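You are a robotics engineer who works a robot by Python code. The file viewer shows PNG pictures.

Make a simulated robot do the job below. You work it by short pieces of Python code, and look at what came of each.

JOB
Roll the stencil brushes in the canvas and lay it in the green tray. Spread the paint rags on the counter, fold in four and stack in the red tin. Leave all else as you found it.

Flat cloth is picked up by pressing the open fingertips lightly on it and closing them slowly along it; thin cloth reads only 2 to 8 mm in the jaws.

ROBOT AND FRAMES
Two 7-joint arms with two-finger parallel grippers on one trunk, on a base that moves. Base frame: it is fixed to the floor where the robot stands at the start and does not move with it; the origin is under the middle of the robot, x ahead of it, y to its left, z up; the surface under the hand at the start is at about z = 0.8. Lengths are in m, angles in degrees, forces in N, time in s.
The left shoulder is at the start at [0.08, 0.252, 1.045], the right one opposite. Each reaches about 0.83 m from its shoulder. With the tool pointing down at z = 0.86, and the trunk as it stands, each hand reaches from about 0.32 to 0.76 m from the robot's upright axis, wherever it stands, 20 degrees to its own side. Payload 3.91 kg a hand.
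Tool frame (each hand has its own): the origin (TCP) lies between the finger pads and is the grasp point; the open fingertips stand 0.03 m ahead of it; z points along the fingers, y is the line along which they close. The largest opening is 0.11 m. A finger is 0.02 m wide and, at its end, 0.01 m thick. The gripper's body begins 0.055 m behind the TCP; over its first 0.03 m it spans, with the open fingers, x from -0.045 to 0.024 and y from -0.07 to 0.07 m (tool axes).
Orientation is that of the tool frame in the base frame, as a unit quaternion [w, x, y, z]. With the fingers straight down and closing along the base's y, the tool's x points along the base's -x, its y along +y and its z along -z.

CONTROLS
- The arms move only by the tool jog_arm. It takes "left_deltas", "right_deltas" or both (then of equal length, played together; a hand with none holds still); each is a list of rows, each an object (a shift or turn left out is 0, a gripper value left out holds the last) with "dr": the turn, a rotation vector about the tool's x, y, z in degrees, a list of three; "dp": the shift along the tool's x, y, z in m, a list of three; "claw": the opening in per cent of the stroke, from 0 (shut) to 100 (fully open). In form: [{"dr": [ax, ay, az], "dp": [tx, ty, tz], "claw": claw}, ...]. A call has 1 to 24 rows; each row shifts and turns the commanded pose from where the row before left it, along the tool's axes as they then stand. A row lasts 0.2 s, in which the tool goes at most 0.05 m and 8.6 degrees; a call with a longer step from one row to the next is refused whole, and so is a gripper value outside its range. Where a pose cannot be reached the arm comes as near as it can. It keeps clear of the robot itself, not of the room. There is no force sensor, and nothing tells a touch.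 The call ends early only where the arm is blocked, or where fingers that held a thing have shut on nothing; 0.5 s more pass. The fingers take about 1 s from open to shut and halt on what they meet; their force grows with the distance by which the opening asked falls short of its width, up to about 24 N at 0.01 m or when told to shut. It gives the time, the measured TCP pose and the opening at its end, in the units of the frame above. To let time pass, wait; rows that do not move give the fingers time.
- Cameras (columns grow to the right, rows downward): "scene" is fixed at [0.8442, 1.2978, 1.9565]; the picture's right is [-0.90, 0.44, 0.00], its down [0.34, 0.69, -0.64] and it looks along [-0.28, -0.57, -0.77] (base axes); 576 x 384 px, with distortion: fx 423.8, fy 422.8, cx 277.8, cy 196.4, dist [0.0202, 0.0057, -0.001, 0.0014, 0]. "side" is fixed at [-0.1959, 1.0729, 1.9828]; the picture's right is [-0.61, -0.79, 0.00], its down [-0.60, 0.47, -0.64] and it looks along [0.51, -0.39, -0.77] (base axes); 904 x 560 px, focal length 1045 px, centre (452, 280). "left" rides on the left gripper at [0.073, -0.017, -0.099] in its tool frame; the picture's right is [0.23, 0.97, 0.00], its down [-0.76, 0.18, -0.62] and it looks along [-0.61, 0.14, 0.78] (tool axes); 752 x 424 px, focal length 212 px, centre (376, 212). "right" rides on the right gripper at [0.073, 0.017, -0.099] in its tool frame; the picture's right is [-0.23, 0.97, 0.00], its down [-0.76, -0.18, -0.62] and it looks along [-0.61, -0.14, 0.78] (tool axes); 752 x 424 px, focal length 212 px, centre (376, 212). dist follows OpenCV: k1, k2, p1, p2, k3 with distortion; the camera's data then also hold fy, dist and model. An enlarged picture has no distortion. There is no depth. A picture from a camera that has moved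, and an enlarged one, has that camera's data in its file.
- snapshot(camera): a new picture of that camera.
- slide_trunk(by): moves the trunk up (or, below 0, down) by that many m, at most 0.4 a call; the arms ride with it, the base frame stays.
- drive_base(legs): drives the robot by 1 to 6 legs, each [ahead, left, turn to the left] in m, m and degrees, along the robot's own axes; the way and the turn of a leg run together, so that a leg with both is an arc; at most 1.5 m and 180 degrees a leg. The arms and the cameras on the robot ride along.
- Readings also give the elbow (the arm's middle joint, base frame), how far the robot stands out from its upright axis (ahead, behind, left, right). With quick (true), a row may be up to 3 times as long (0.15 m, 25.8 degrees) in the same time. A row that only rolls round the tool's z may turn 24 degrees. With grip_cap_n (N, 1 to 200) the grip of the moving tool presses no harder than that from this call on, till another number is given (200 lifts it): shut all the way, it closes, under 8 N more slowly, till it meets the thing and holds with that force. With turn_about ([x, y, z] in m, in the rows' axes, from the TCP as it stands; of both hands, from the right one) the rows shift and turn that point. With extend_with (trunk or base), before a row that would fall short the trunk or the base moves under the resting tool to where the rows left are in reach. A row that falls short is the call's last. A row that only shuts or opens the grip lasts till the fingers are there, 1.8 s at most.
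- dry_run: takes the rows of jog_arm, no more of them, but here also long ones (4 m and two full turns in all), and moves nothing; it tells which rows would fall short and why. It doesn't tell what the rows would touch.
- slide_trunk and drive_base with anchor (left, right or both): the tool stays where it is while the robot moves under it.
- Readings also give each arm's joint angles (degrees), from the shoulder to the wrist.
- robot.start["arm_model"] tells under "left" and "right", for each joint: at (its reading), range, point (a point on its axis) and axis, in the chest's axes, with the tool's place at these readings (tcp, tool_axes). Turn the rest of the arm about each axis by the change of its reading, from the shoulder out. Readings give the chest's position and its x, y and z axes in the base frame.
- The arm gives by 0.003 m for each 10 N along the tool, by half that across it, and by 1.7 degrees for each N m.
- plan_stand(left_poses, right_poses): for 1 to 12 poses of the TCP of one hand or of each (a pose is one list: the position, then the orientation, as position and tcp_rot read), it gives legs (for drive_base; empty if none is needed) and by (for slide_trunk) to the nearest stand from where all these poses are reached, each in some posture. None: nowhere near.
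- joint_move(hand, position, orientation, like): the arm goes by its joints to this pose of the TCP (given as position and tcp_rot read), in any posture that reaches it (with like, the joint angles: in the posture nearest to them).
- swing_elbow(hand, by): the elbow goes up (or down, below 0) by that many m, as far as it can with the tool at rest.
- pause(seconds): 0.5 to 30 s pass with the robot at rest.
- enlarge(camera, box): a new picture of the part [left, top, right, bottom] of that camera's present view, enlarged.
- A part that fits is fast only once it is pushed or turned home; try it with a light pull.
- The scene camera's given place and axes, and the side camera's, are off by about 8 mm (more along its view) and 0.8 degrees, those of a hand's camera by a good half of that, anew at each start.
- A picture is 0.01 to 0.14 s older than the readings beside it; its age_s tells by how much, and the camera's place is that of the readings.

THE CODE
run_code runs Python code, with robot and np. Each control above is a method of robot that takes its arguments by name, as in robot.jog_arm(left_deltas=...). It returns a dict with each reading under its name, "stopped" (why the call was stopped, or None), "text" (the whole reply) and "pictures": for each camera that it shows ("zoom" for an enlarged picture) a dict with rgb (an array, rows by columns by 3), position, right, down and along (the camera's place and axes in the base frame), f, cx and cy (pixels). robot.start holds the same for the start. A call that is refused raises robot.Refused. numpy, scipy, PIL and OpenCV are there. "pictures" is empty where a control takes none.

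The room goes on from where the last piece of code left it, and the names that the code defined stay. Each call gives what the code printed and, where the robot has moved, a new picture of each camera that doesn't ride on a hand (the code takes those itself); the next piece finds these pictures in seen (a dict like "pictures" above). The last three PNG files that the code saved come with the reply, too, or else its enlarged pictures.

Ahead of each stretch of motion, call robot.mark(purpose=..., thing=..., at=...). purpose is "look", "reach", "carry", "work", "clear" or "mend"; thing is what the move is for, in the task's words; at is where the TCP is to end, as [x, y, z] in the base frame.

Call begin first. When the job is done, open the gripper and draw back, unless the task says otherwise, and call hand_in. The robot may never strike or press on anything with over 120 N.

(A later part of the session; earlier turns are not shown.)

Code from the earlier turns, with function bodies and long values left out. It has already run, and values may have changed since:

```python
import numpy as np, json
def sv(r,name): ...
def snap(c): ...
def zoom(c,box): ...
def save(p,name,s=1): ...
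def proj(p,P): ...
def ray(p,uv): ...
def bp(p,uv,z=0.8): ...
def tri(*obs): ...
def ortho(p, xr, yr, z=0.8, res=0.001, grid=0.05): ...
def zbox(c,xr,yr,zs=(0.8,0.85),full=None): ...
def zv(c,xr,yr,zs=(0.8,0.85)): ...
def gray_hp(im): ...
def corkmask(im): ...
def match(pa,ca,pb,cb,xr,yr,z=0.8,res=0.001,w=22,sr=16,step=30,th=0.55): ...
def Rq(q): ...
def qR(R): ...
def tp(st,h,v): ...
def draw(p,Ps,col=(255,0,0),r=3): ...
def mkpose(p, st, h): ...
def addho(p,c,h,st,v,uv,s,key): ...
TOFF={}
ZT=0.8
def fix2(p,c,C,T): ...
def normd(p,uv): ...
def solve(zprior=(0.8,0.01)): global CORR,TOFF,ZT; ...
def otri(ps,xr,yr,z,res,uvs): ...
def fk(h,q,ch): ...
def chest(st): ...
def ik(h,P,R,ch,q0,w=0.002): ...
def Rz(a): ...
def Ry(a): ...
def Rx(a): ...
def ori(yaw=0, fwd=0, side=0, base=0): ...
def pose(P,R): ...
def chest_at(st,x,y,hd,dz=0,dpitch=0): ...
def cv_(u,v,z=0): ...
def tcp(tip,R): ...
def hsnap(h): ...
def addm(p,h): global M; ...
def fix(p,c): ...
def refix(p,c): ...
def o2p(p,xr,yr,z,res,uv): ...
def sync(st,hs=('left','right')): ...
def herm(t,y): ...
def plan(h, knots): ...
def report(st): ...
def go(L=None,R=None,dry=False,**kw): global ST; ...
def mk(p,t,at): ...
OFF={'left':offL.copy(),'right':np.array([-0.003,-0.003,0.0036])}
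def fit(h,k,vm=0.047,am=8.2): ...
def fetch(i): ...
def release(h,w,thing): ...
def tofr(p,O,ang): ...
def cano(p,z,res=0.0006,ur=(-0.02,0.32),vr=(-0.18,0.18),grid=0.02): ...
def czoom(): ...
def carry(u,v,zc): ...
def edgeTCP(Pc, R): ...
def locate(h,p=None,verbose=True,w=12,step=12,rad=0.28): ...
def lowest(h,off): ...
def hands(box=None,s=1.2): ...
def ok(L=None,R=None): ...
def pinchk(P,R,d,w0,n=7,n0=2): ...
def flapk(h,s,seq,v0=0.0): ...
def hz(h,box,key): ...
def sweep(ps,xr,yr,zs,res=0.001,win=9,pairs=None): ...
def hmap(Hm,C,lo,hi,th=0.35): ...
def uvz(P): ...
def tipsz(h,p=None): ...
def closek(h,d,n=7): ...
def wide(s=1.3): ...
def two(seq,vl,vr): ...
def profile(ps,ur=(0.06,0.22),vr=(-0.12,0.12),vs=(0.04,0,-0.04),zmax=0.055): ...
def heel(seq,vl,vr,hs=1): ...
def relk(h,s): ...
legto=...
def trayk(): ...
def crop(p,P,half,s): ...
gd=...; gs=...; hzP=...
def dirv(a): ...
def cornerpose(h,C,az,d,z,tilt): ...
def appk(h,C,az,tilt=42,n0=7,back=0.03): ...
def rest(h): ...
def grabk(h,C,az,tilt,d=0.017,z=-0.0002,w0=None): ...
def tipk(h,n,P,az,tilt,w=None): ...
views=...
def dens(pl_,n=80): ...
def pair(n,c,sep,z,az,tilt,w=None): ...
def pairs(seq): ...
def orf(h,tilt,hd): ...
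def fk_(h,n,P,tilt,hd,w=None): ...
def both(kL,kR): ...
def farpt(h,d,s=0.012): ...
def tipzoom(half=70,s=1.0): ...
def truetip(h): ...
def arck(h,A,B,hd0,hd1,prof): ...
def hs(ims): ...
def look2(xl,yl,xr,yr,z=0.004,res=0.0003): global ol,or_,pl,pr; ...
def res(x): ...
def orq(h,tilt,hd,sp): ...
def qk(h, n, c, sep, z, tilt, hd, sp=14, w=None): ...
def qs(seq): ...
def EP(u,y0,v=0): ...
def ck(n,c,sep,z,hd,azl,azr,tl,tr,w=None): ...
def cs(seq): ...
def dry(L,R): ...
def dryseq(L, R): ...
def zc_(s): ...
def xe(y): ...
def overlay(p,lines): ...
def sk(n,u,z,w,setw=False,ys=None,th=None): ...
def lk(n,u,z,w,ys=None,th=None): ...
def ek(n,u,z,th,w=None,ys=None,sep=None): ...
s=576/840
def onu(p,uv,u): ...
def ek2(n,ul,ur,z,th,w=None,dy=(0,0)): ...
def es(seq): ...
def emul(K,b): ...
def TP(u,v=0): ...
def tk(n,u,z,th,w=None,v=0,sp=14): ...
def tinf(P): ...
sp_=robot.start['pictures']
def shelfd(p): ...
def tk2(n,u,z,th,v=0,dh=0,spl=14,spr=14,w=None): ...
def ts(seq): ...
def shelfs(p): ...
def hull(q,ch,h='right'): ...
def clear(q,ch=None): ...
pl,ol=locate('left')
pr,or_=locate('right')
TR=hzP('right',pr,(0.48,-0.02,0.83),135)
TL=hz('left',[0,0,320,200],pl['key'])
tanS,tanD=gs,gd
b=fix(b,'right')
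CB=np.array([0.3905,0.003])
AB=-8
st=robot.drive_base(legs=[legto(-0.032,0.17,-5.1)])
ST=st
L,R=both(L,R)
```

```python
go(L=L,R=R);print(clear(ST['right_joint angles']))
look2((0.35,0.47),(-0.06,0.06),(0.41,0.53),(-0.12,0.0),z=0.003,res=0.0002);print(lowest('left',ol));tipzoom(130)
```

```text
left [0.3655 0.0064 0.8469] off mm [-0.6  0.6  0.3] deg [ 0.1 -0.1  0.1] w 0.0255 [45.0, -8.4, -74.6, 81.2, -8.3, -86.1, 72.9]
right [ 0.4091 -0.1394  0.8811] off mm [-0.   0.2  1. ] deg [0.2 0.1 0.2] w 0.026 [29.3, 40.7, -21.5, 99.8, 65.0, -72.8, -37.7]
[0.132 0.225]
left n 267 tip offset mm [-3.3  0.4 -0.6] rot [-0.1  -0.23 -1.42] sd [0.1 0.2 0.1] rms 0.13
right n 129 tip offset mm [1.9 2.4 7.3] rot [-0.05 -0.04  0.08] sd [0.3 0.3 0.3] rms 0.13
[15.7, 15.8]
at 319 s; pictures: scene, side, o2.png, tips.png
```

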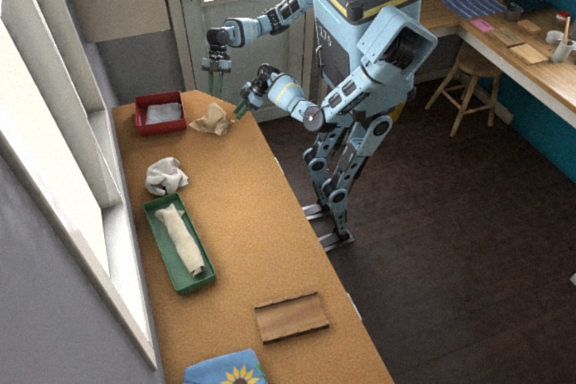

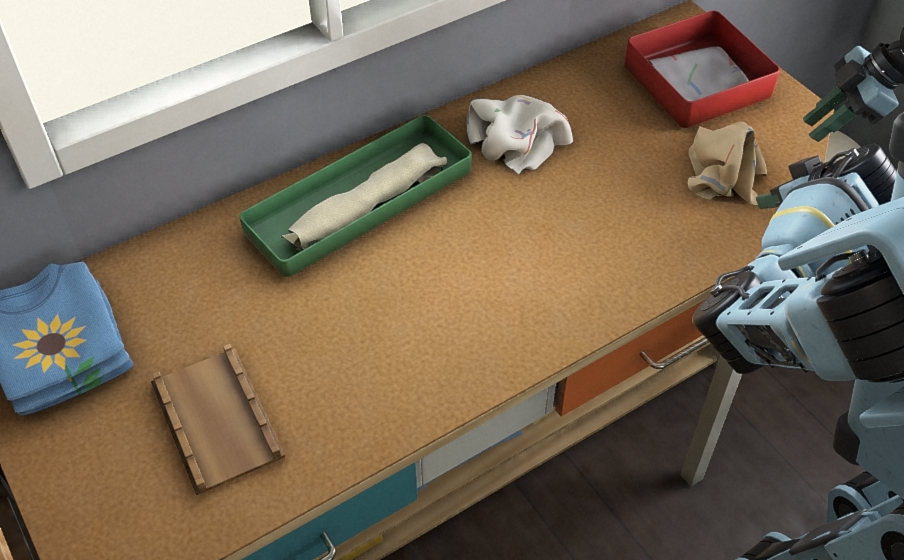

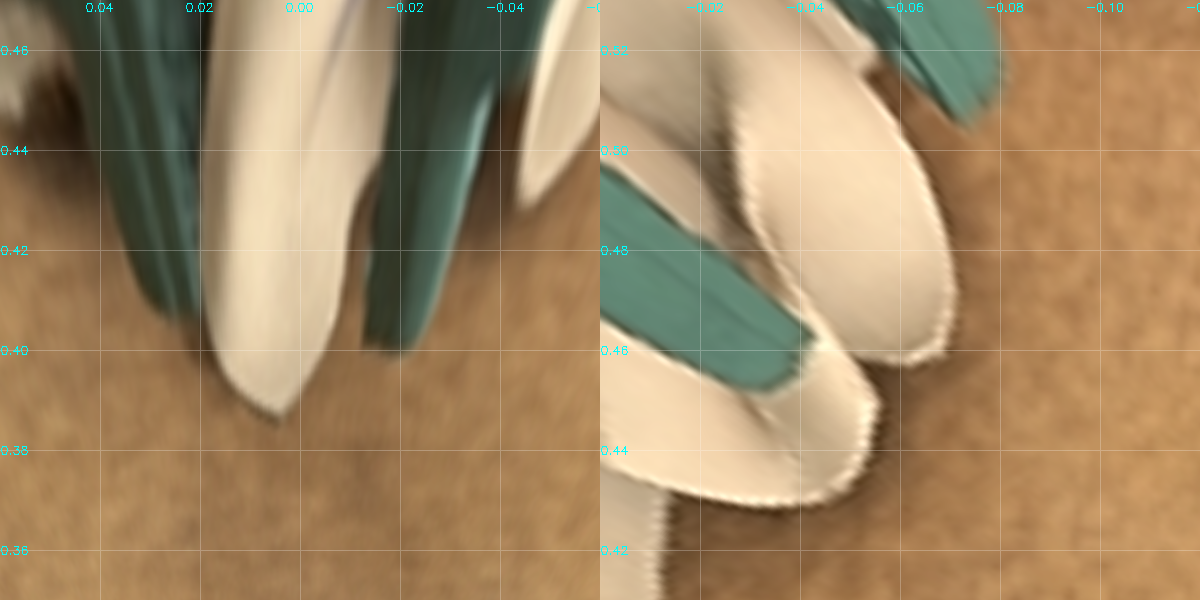

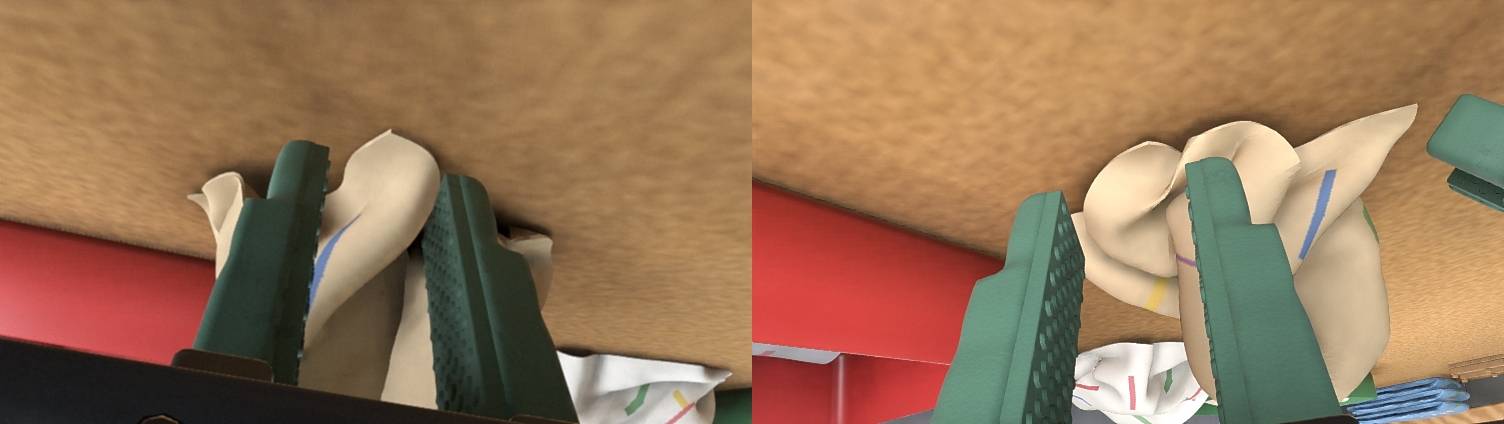

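```python
OFF['left']=ol.copy();OFF['right']=or_.copy()
CB=np.array([0.3875,0.0045])
L=[(2,)+cornerpose('left',CB,AB,0.0,0.007,40)+(0.031,)]+grabk('left',CB,AB,40,0.012,0.0002,0.031)
mk('reach','paint rags',L[2][1])
if ok(L):
    go(L=L);tipzoom(130)
    if ST['left_grip_width']>0.0008:
        L=fit('left',[tipk('left',2,(0.398,0.02,0.035),-18,38),tipk('left',4,(0.385,0.095,0.075),-42,34)])
        mk('work','paint rags',L[-1][1]);go(L=L)
        pr,or_=locate('right');TR=hzP('right',pr,(0.45,-0.02,0.82),110);save(TR['rgb'],'a',1.5);views((0.36,0.59),(-0.11,0.12),(0.8,0.9))
```

```text
left [0.3902 0.0042 0.8318] off mm [-1.   0.1  0.4] deg [ 0.   0.  -0.1] w 0.0024 [46.2, -9.4, -73.1, 74.8, -7.5, -80.7, 72.2]
right [ 0.4088 -0.1394  0.8808] off mm [-0.3  0.2  0.7] deg [0.2 0.1 0.2] w 0.026 [29.3, 40.7, -21.6, 99.8, 65.0, -72.8, -37.8]
left [0.3755 0.107  0.9024] off mm [-0.4  1.2  0.8] deg [-0.2 -0.   0.2] w 0.0022 [52.0, 18.0, -69.6, 109.9, 23.6, -78.2, 40.1]
right [ 0.4089 -0.1396  0.8806] off mm [-0.2 -0.   0.5] deg [0.2 0.1 0.2] w 0.026 [29.3, 40.7, -21.5, 99.8, 65.0, -72.8, -37.7]
right n 204 tip offset mm [1.8 2.5 7.4] rot [-0.09 -0.03  0.08] sd [0.3 0.2 0.2] rms 0.12
at 325 s; pictures: scene, side, tips.png, a.png, g.png
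```

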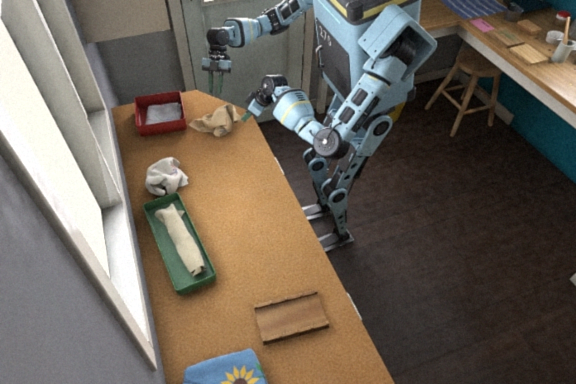

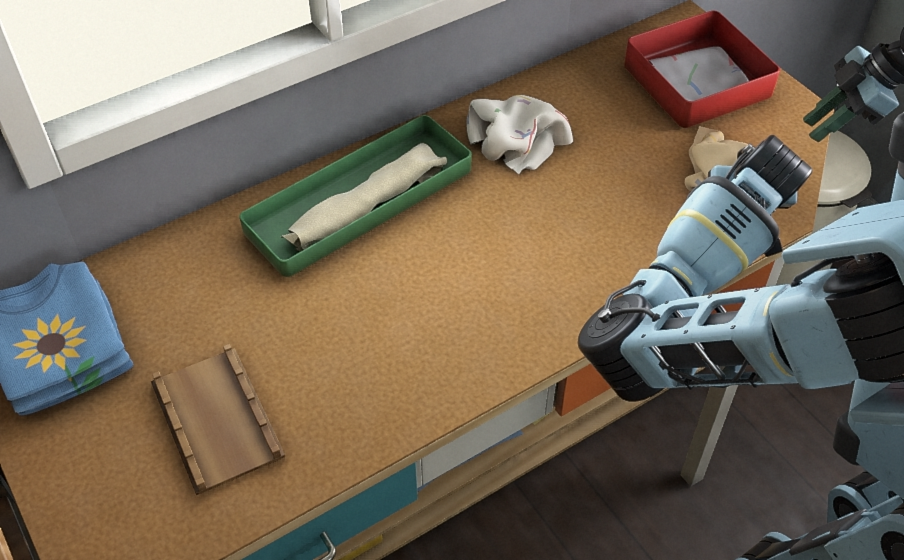

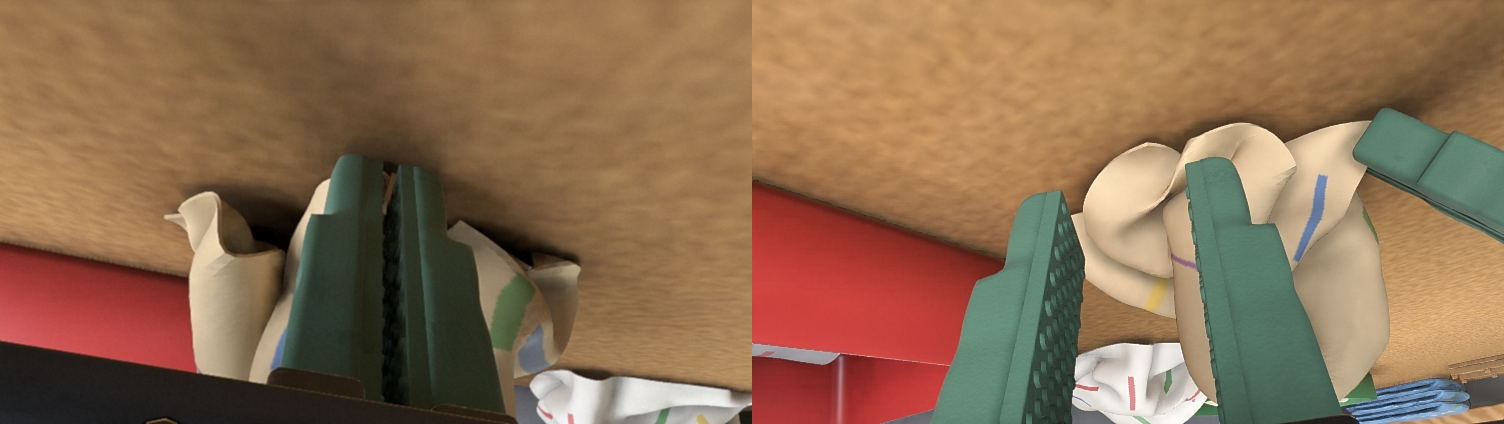

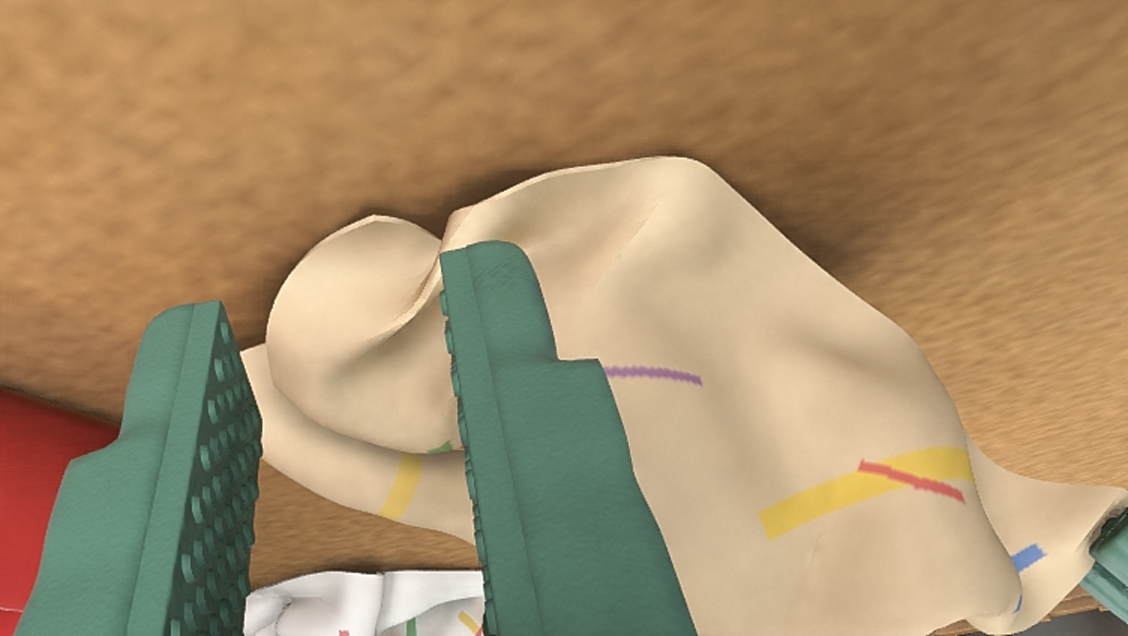

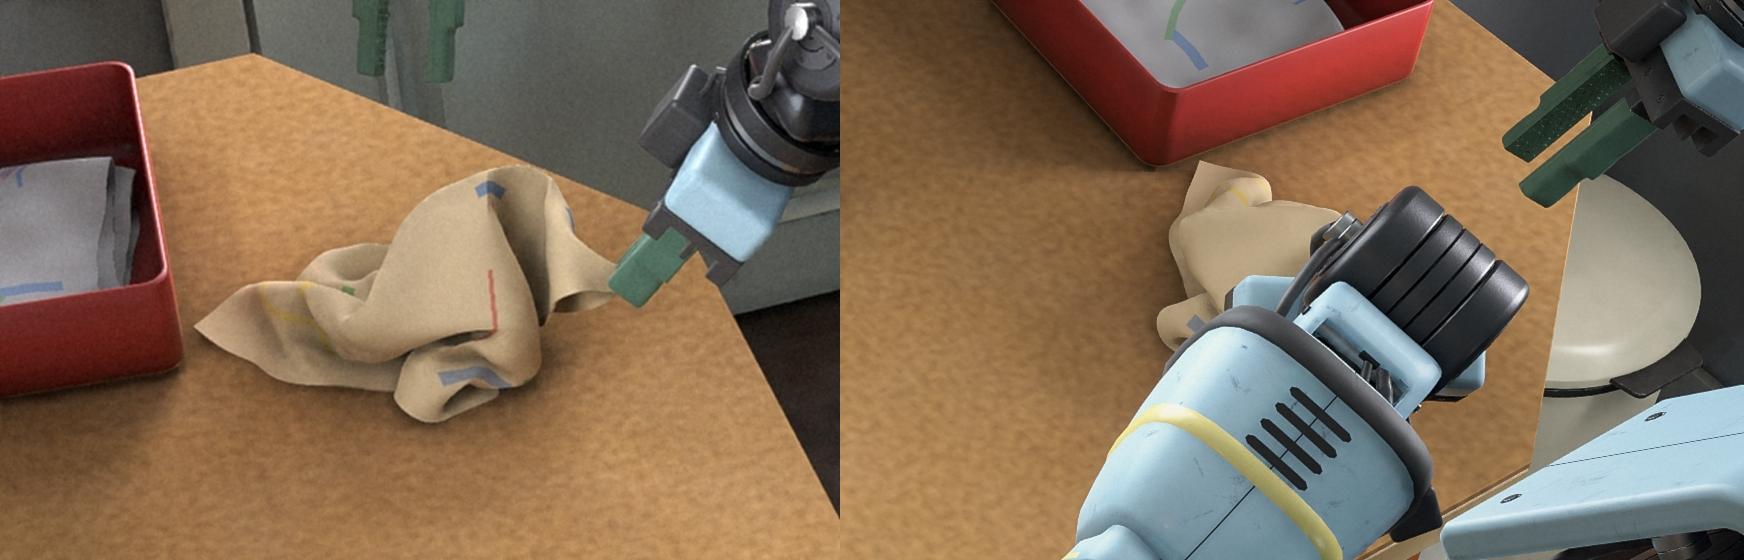

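```python
import inspect
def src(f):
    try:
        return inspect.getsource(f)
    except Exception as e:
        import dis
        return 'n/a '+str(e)
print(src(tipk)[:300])
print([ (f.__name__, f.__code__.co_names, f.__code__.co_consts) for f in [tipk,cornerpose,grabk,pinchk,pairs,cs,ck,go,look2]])
views((0.33,0.85),(-0.2,0.35),(0.8,0.9))
hands()
```

```text
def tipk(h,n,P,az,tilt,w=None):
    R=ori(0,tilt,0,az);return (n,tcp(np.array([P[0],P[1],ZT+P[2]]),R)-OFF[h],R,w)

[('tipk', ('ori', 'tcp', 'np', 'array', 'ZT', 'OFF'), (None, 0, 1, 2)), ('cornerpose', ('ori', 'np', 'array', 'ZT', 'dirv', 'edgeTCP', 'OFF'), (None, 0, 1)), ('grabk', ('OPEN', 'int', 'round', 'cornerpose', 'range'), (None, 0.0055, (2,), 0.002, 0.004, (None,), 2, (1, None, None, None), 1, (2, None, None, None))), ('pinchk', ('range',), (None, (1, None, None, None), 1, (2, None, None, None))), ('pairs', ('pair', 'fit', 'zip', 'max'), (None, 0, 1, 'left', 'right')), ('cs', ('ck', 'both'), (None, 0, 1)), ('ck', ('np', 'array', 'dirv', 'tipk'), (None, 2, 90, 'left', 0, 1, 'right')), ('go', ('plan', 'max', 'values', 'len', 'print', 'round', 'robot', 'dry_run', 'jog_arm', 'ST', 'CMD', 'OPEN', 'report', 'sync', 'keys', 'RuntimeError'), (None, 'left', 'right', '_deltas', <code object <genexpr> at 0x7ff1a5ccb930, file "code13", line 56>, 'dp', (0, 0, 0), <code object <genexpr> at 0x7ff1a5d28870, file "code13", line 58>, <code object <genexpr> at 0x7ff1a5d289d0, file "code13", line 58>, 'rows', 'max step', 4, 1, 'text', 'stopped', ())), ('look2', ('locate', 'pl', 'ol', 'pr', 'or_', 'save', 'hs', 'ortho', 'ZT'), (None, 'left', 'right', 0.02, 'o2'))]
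at 325 s; pictures: g.png, hands.png
```

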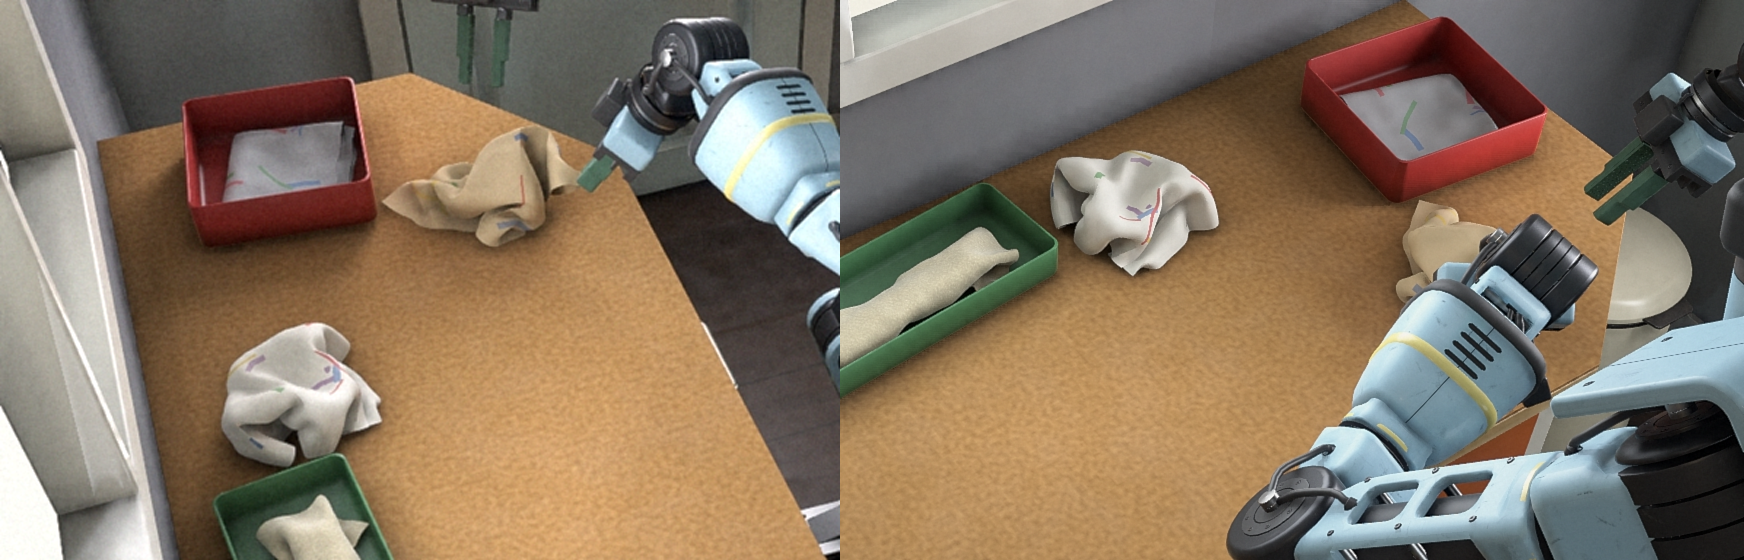

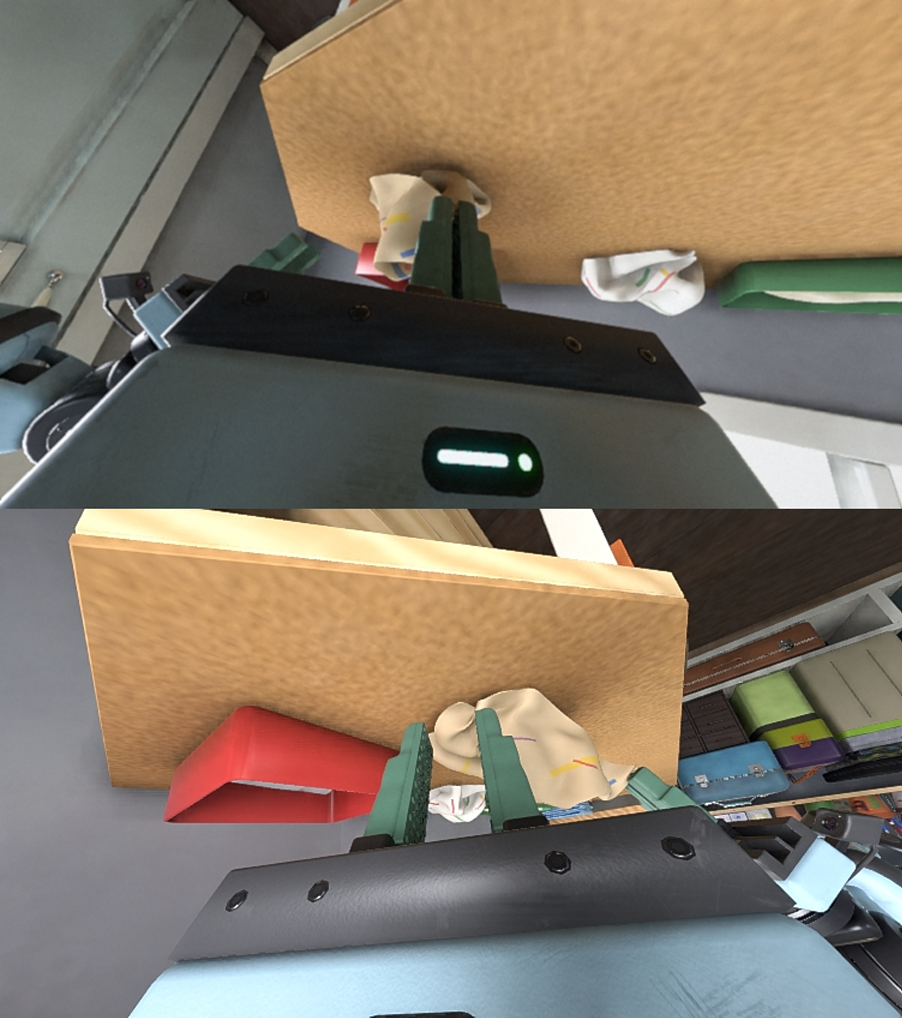

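```python
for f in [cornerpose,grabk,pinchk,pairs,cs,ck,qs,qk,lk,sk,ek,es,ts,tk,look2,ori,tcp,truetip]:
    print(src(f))
views((0.38,0.6),(-0.12,0.12),(0.8,0.88))
p=snap('right')
save(hzP('right',p,(0.46,-0.04,ZT+0.01),70),'r',1)
```

```text
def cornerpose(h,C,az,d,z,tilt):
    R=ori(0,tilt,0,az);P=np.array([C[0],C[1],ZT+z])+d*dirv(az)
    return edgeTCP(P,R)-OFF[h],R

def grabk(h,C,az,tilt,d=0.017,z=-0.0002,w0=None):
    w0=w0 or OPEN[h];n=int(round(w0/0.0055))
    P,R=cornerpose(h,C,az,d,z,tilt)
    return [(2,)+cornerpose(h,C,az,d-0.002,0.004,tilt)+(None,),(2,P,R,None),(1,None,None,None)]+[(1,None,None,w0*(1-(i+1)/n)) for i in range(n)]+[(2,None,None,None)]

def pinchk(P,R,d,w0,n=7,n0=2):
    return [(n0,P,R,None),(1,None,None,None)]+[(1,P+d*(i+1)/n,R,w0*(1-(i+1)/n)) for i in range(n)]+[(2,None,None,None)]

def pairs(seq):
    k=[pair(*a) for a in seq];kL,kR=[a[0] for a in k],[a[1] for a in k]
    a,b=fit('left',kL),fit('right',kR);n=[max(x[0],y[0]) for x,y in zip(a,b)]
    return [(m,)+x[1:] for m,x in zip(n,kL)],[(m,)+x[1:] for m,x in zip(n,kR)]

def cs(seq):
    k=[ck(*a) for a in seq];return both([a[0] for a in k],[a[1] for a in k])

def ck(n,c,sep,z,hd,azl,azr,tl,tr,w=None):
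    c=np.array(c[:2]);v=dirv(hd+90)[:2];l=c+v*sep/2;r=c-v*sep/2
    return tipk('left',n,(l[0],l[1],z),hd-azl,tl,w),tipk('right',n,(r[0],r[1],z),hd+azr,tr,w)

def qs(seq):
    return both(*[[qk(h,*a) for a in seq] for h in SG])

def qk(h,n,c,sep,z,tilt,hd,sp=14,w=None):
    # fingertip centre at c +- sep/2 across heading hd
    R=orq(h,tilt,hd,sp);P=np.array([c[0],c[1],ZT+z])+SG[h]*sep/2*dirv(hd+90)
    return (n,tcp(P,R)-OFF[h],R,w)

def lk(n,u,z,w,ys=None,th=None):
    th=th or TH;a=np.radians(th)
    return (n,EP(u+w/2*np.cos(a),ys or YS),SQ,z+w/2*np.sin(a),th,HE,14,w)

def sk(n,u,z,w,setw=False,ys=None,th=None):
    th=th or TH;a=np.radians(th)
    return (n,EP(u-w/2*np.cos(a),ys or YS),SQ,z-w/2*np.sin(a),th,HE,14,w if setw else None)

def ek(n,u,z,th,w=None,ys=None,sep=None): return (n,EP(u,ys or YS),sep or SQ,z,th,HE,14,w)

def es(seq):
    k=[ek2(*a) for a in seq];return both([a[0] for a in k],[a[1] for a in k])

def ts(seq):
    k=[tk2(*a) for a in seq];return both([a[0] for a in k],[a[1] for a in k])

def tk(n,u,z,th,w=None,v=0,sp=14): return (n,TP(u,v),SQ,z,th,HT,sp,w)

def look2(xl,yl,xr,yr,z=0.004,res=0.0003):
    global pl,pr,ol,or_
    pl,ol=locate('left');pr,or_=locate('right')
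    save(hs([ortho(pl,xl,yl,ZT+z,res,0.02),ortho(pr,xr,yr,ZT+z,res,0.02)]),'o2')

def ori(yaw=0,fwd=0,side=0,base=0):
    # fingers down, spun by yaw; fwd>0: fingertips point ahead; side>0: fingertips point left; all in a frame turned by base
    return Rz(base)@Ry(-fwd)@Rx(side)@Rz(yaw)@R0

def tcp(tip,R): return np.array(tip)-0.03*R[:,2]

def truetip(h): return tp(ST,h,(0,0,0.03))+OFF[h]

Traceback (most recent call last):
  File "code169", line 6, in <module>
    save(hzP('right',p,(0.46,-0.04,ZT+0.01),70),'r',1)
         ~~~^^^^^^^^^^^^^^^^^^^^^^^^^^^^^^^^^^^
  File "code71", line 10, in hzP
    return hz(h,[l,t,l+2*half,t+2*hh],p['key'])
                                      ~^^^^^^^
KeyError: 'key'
at 325 s; pictures: g.png
```

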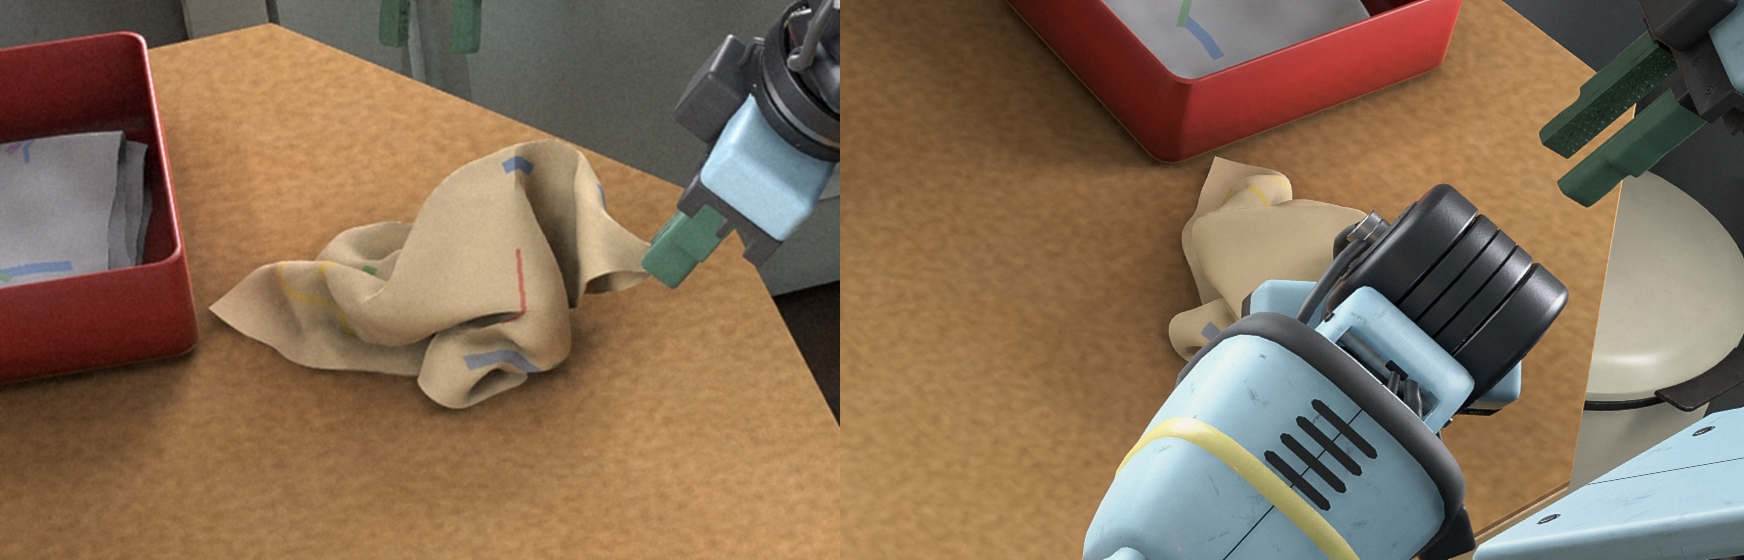

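```python
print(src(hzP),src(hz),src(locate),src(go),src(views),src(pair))
pr,or_=locate('right')
z=hzP('right',pr,(0.46,-0.04,ZT+0.01),70)
save(z,'r',1)
save(ortho(pr,(0.38,0.58),(-0.14,0.08),ZT+0.003,0.0003,0.02),'o')
```

```text
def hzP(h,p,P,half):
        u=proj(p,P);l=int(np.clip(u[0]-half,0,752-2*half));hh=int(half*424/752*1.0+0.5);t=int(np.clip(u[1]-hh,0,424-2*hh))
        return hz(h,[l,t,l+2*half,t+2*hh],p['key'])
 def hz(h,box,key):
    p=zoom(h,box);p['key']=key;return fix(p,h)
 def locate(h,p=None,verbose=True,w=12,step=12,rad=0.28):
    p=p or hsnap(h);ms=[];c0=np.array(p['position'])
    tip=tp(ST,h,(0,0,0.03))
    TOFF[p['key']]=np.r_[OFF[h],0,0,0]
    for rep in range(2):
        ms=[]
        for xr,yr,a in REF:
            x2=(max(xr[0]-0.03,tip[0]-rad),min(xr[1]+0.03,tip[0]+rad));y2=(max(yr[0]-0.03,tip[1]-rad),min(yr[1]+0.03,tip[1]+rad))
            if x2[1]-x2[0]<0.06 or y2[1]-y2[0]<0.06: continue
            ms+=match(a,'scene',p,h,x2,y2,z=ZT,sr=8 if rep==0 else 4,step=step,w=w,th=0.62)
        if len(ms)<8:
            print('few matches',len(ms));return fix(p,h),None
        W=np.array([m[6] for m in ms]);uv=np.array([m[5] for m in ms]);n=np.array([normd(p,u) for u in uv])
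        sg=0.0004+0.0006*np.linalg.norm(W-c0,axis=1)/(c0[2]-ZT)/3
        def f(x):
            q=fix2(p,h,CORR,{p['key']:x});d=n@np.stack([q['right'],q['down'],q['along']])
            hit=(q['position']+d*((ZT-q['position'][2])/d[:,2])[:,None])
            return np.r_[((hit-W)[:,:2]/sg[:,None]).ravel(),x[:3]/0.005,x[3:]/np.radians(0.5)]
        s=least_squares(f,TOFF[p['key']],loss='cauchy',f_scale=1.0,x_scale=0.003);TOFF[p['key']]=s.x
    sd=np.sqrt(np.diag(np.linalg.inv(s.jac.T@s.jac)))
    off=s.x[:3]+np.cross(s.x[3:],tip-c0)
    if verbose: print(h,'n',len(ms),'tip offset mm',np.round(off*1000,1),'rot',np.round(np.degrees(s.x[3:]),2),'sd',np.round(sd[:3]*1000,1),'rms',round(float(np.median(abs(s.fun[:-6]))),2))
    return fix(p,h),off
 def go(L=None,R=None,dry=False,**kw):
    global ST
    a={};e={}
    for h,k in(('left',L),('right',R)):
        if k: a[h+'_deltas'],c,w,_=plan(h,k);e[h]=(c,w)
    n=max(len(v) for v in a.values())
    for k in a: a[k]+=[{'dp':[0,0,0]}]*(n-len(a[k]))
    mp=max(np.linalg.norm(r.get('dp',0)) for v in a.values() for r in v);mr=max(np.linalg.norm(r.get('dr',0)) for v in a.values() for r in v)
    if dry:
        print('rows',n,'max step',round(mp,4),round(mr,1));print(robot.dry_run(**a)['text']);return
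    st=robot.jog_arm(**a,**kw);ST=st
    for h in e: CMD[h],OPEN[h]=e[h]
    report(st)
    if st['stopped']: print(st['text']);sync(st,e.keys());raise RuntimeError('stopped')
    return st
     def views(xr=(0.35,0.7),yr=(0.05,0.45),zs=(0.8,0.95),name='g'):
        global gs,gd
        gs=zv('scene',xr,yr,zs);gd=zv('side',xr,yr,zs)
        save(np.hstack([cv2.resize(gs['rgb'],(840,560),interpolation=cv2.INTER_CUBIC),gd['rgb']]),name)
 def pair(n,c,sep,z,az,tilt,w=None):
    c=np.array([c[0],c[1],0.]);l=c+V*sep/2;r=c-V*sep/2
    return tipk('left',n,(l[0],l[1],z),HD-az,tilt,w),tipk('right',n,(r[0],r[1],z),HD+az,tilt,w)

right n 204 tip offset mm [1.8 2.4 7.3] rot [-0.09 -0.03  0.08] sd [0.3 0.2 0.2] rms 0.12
at 325 s; pictures: r.png, o.png
```

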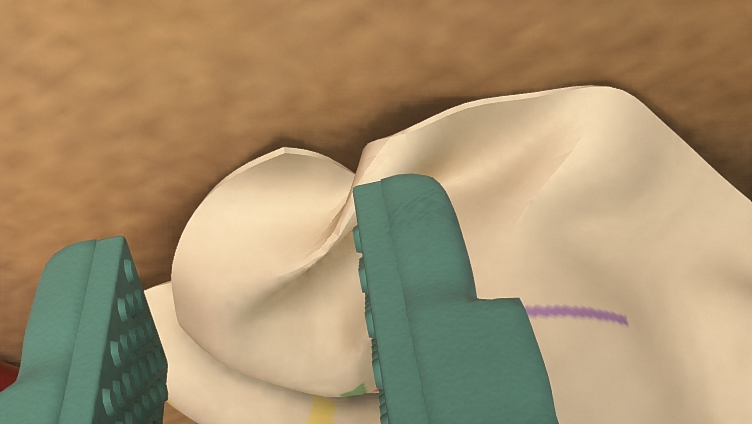

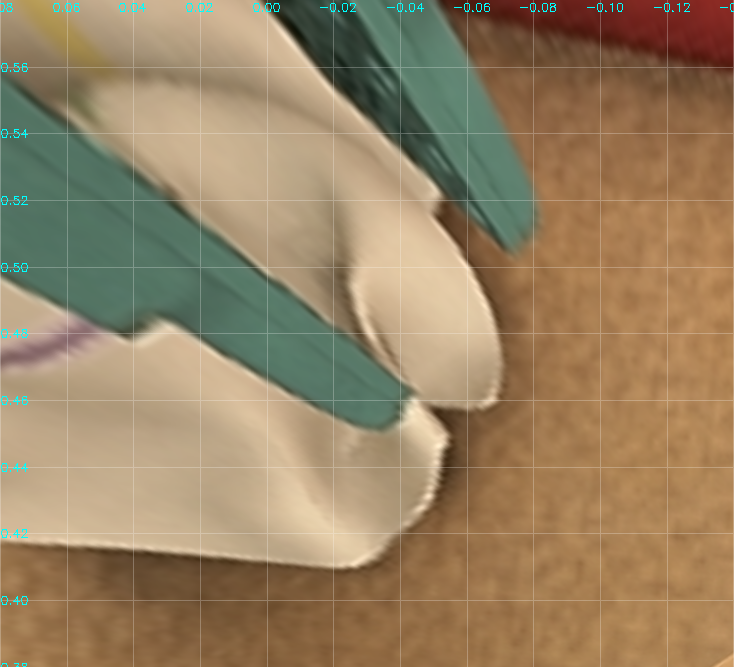

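```python
mk('work','tan paint rag',[0.378,0.135,ZT+0.09])
kL=[tipk('left',5,(0.378,0.135,0.09),-42,34,None),(1,None,None,None)]
go(L=kL)
pr,or_=locate('right')
z=hzP('right',pr,(0.46,-0.04,ZT+0.01),70)
save(z,'r',1)
save(ortho(pr,(0.38,0.58),(-0.14,0.08),ZT+0.003,0.0003,0.02),'o')
views((0.36,0.6),(-0.12,0.16),(0.8,0.88))
```

```text
left [0.3686 0.1466 0.9164] off mm [-0.3  0.8 -0.2] deg [-0.2 -0.2  0.3] w 0.0022 [52.1, 24.8, -68.6, 117.6, 26.0, -79.3, 40.8]
right [ 0.4091 -0.1395  0.8808] off mm [-0.   0.1  0.7] deg [0.2 0.1 0.2] w 0.026 [29.4, 40.7, -21.5, 99.9, 65.1, -72.8, -37.7]
right n 190 tip offset mm [1.8 2.4 7.4] rot [-0.1 -0.   0.1] sd [0.3 0.2 0.2] rms 0.12
at 326 s; pictures: scene, side, r.png, o.png, g.png
```

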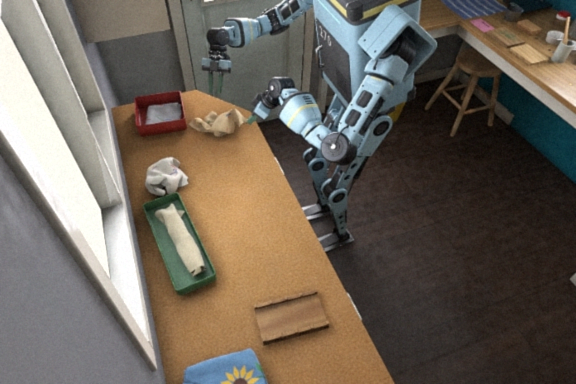

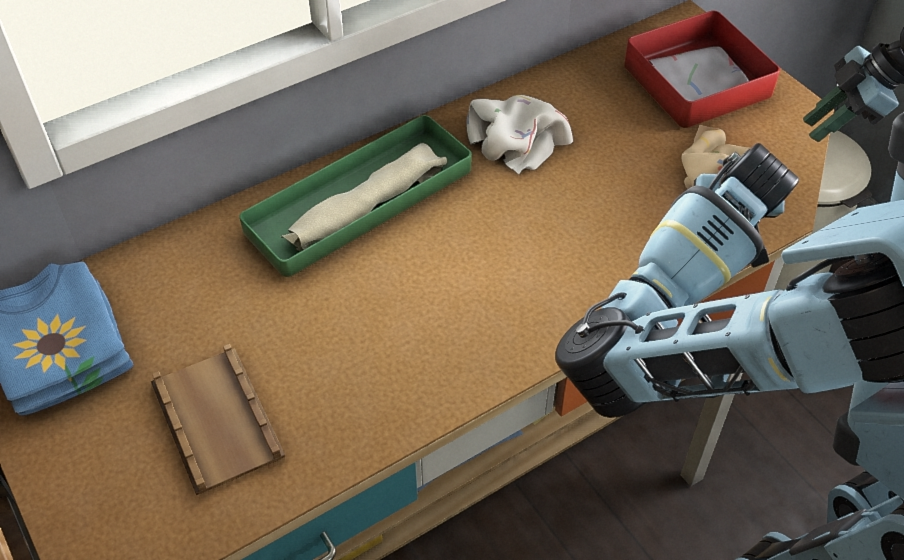

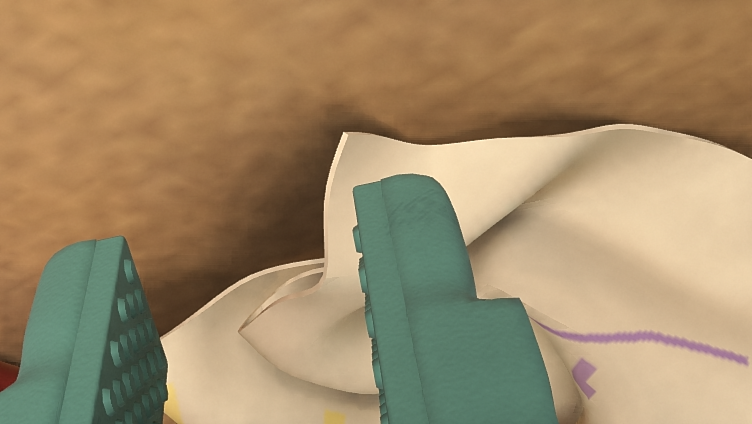

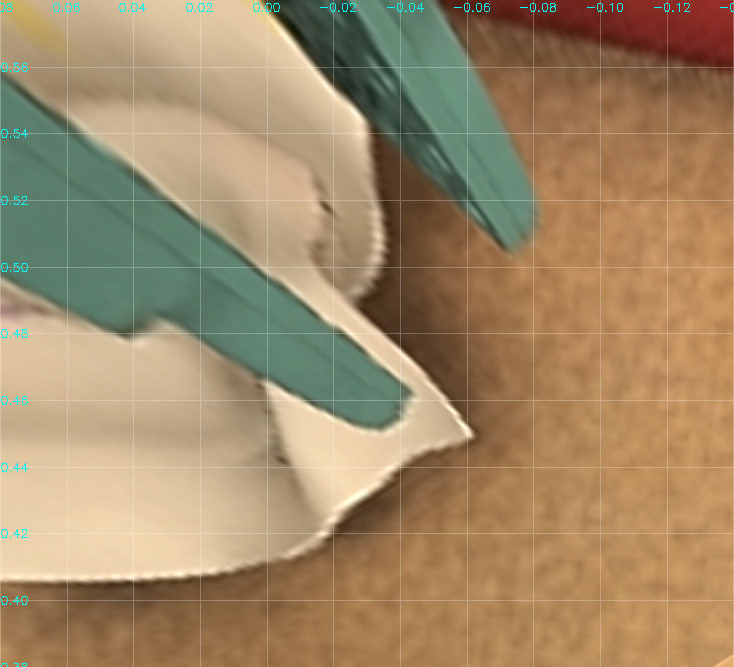

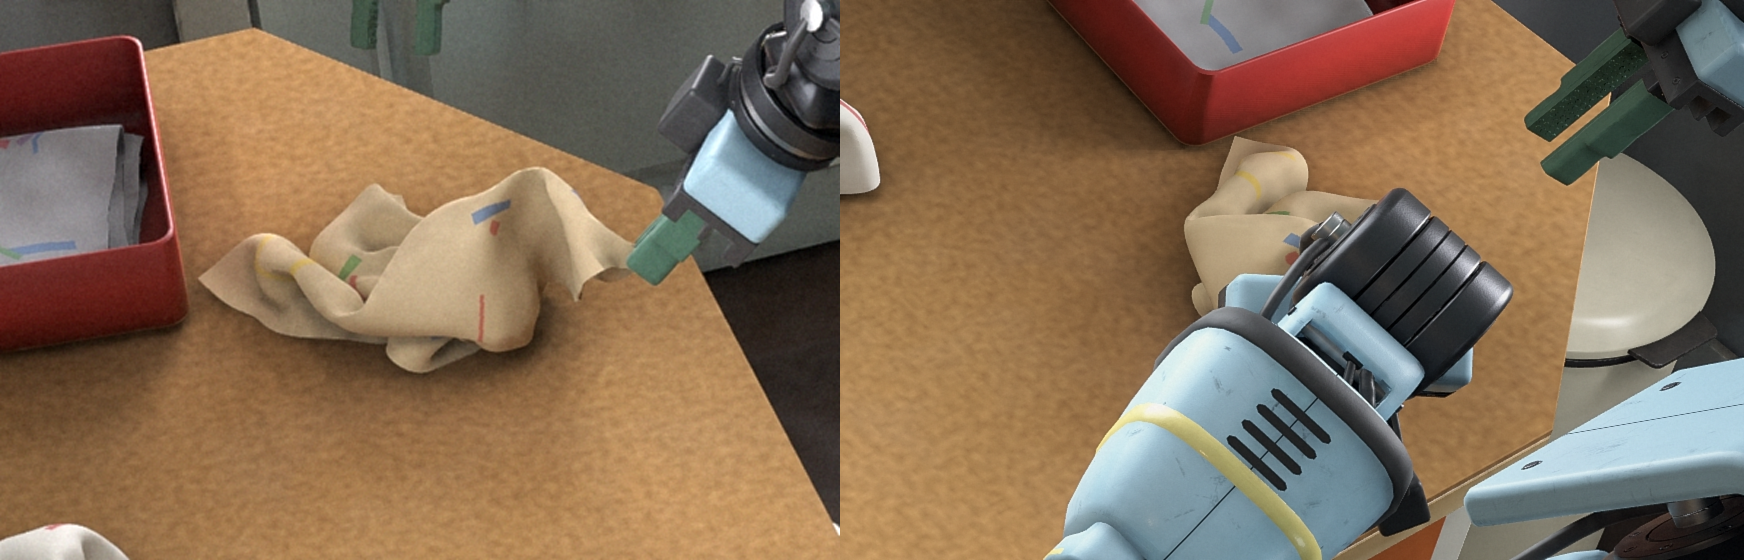

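```python
zr=z
pl,ol=locate('left')
zl=hzP('left',pl,(0.45,-0.04,ZT+0.01),60)
save(zl,'l',1)
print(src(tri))
s=576/840
print(tri((zr,(345,133)),(gs,(402*s,195*s))))
```

```text
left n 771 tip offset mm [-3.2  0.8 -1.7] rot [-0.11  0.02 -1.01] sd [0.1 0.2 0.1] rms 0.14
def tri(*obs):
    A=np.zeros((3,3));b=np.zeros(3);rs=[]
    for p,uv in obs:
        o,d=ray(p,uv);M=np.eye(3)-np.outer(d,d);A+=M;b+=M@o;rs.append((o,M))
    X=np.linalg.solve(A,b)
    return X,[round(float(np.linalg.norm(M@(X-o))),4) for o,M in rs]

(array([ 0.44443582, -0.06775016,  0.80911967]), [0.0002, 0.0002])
at 326 s; pictures: l.png
```

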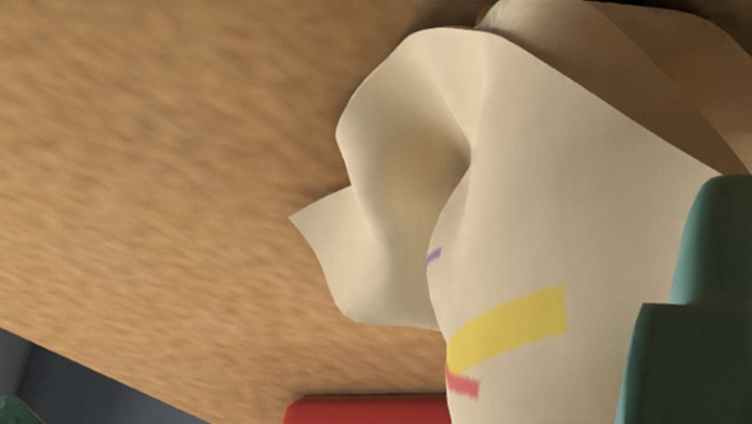

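```python
print(tri((zr,(345,133)),(zl,(289,217))))
print(tri((zr,(345,133)),(zl,(289,217)),(gs,(402*s,195*s))))
# hems
def curve_tri(pa,A,pb,B):
    # for each point on polyline A find best match along polyline B
    B=np.array(B,float);Bs=np.vstack([np.linspace(B[i],B[i+1],30) for i in range(len(B)-1)])
    for a in A:
        r=[(sum(tri((pa,a),(pb,b))[1]),i) for i,b in enumerate(Bs)];e,i=min(r)
        X=tri((pa,a),(pb,Bs[i]))[0];print(a,np.round(Bs[i]),np.round(X-[0,0,ZT],4),round(e,4))
curve_tri(zl,[(310,245),(328,285),(340,312),(380,325),(430,330)],zr,[(345,133),(333,170),(325,215),(326,270),(315,285),(270,305),(242,330)])
curve_tri(zl,[(320,200),(350,187)],zr,[(345,133),(380,137),(420,144),(470,140),(560,133),(625,125)])
print(tri((gs,(375*s,184*s)),(zl,(345,316))))
```

```text
(array([ 0.4448198 , -0.0676367 ,  0.80902669]), [0.0, 0.0])
(array([ 0.44458095, -0.06757371,  0.80912198]), [0.0002, 0.0002, 0.0003])
(310, 245) [332. 175.] [ 0.451  -0.0655  0.0127] 0.0002
(328, 285) [325. 232.] [ 0.4571 -0.0628  0.0213] 0.0002
(340, 312) [324. 273.] [ 0.4608 -0.0604  0.0275] 0.0
(380, 325) [296. 293.] [ 0.4711 -0.0574  0.0268] 0.0
(430, 330) [272. 304.] [ 0.4827 -0.0524  0.0234] 0.0
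(320, 200) [376. 137.] [ 0.4452 -0.0574  0.0048] 0.0
(350, 187) [392. 139.] [ 0.4471 -0.0495  0.0016] 0.0
(array([ 0.46135059, -0.05861405,  0.8296465 ]), [0.0002, 0.0002])
at 326 s; pictures: none, as the robot has not moved
```

```python
OFF['right']=or_.copy();OFF['left']=ol.copy()
CC=np.array([0.4446,-0.0676])+0.003*dirv(62-90)[:2];AC=62
R=[(3,)+cornerpose('right',CC,AC,-0.026,0.018,42)+(0.032,),(2,)+cornerpose('right',CC,AC,-0.008,0.004,45)+(None,),(2,)+cornerpose('right',CC,AC,0.008,0.001,45)+(None,),(1,None,None,None)]
R+=[(1,None,None,w) for w in (0.026,0.02,0.014,0.007,0.0)]+[(2,None,None,None)]
R=fit('right',R)
print([clear(ik('right',k[1],k[2],chest(ST),ST['right_joint angles'])[0]) for k in R[:3]])
if ok(None,R):
    mk('reach','paint rags',R[2][1]);go(R=R);tipzoom(110);views((0.36,0.6),(-0.12,0.16),(0.8,0.88))
```

```text
[array([0.153, 0.251]), array([0.17 , 0.268]), array([0.17 , 0.271])]
left [0.3685 0.1462 0.9164] off mm [-0.4  0.4 -0.2] deg [-0.2 -0.2  0.3] w 0.0022 [52.1, 24.8, -68.6, 117.5, 26.0, -79.3, 40.8]
right [ 0.4426 -0.0763  0.8235] off mm [0.1 0.6 0.5] deg [-0.1 -0.1  0.1] w 0.002 [31.7, 29.6, -24.9, 83.8, 71.1, -63.7, -57.8]
at 335 s; pictures: scene, side, tips.png, g.png
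```

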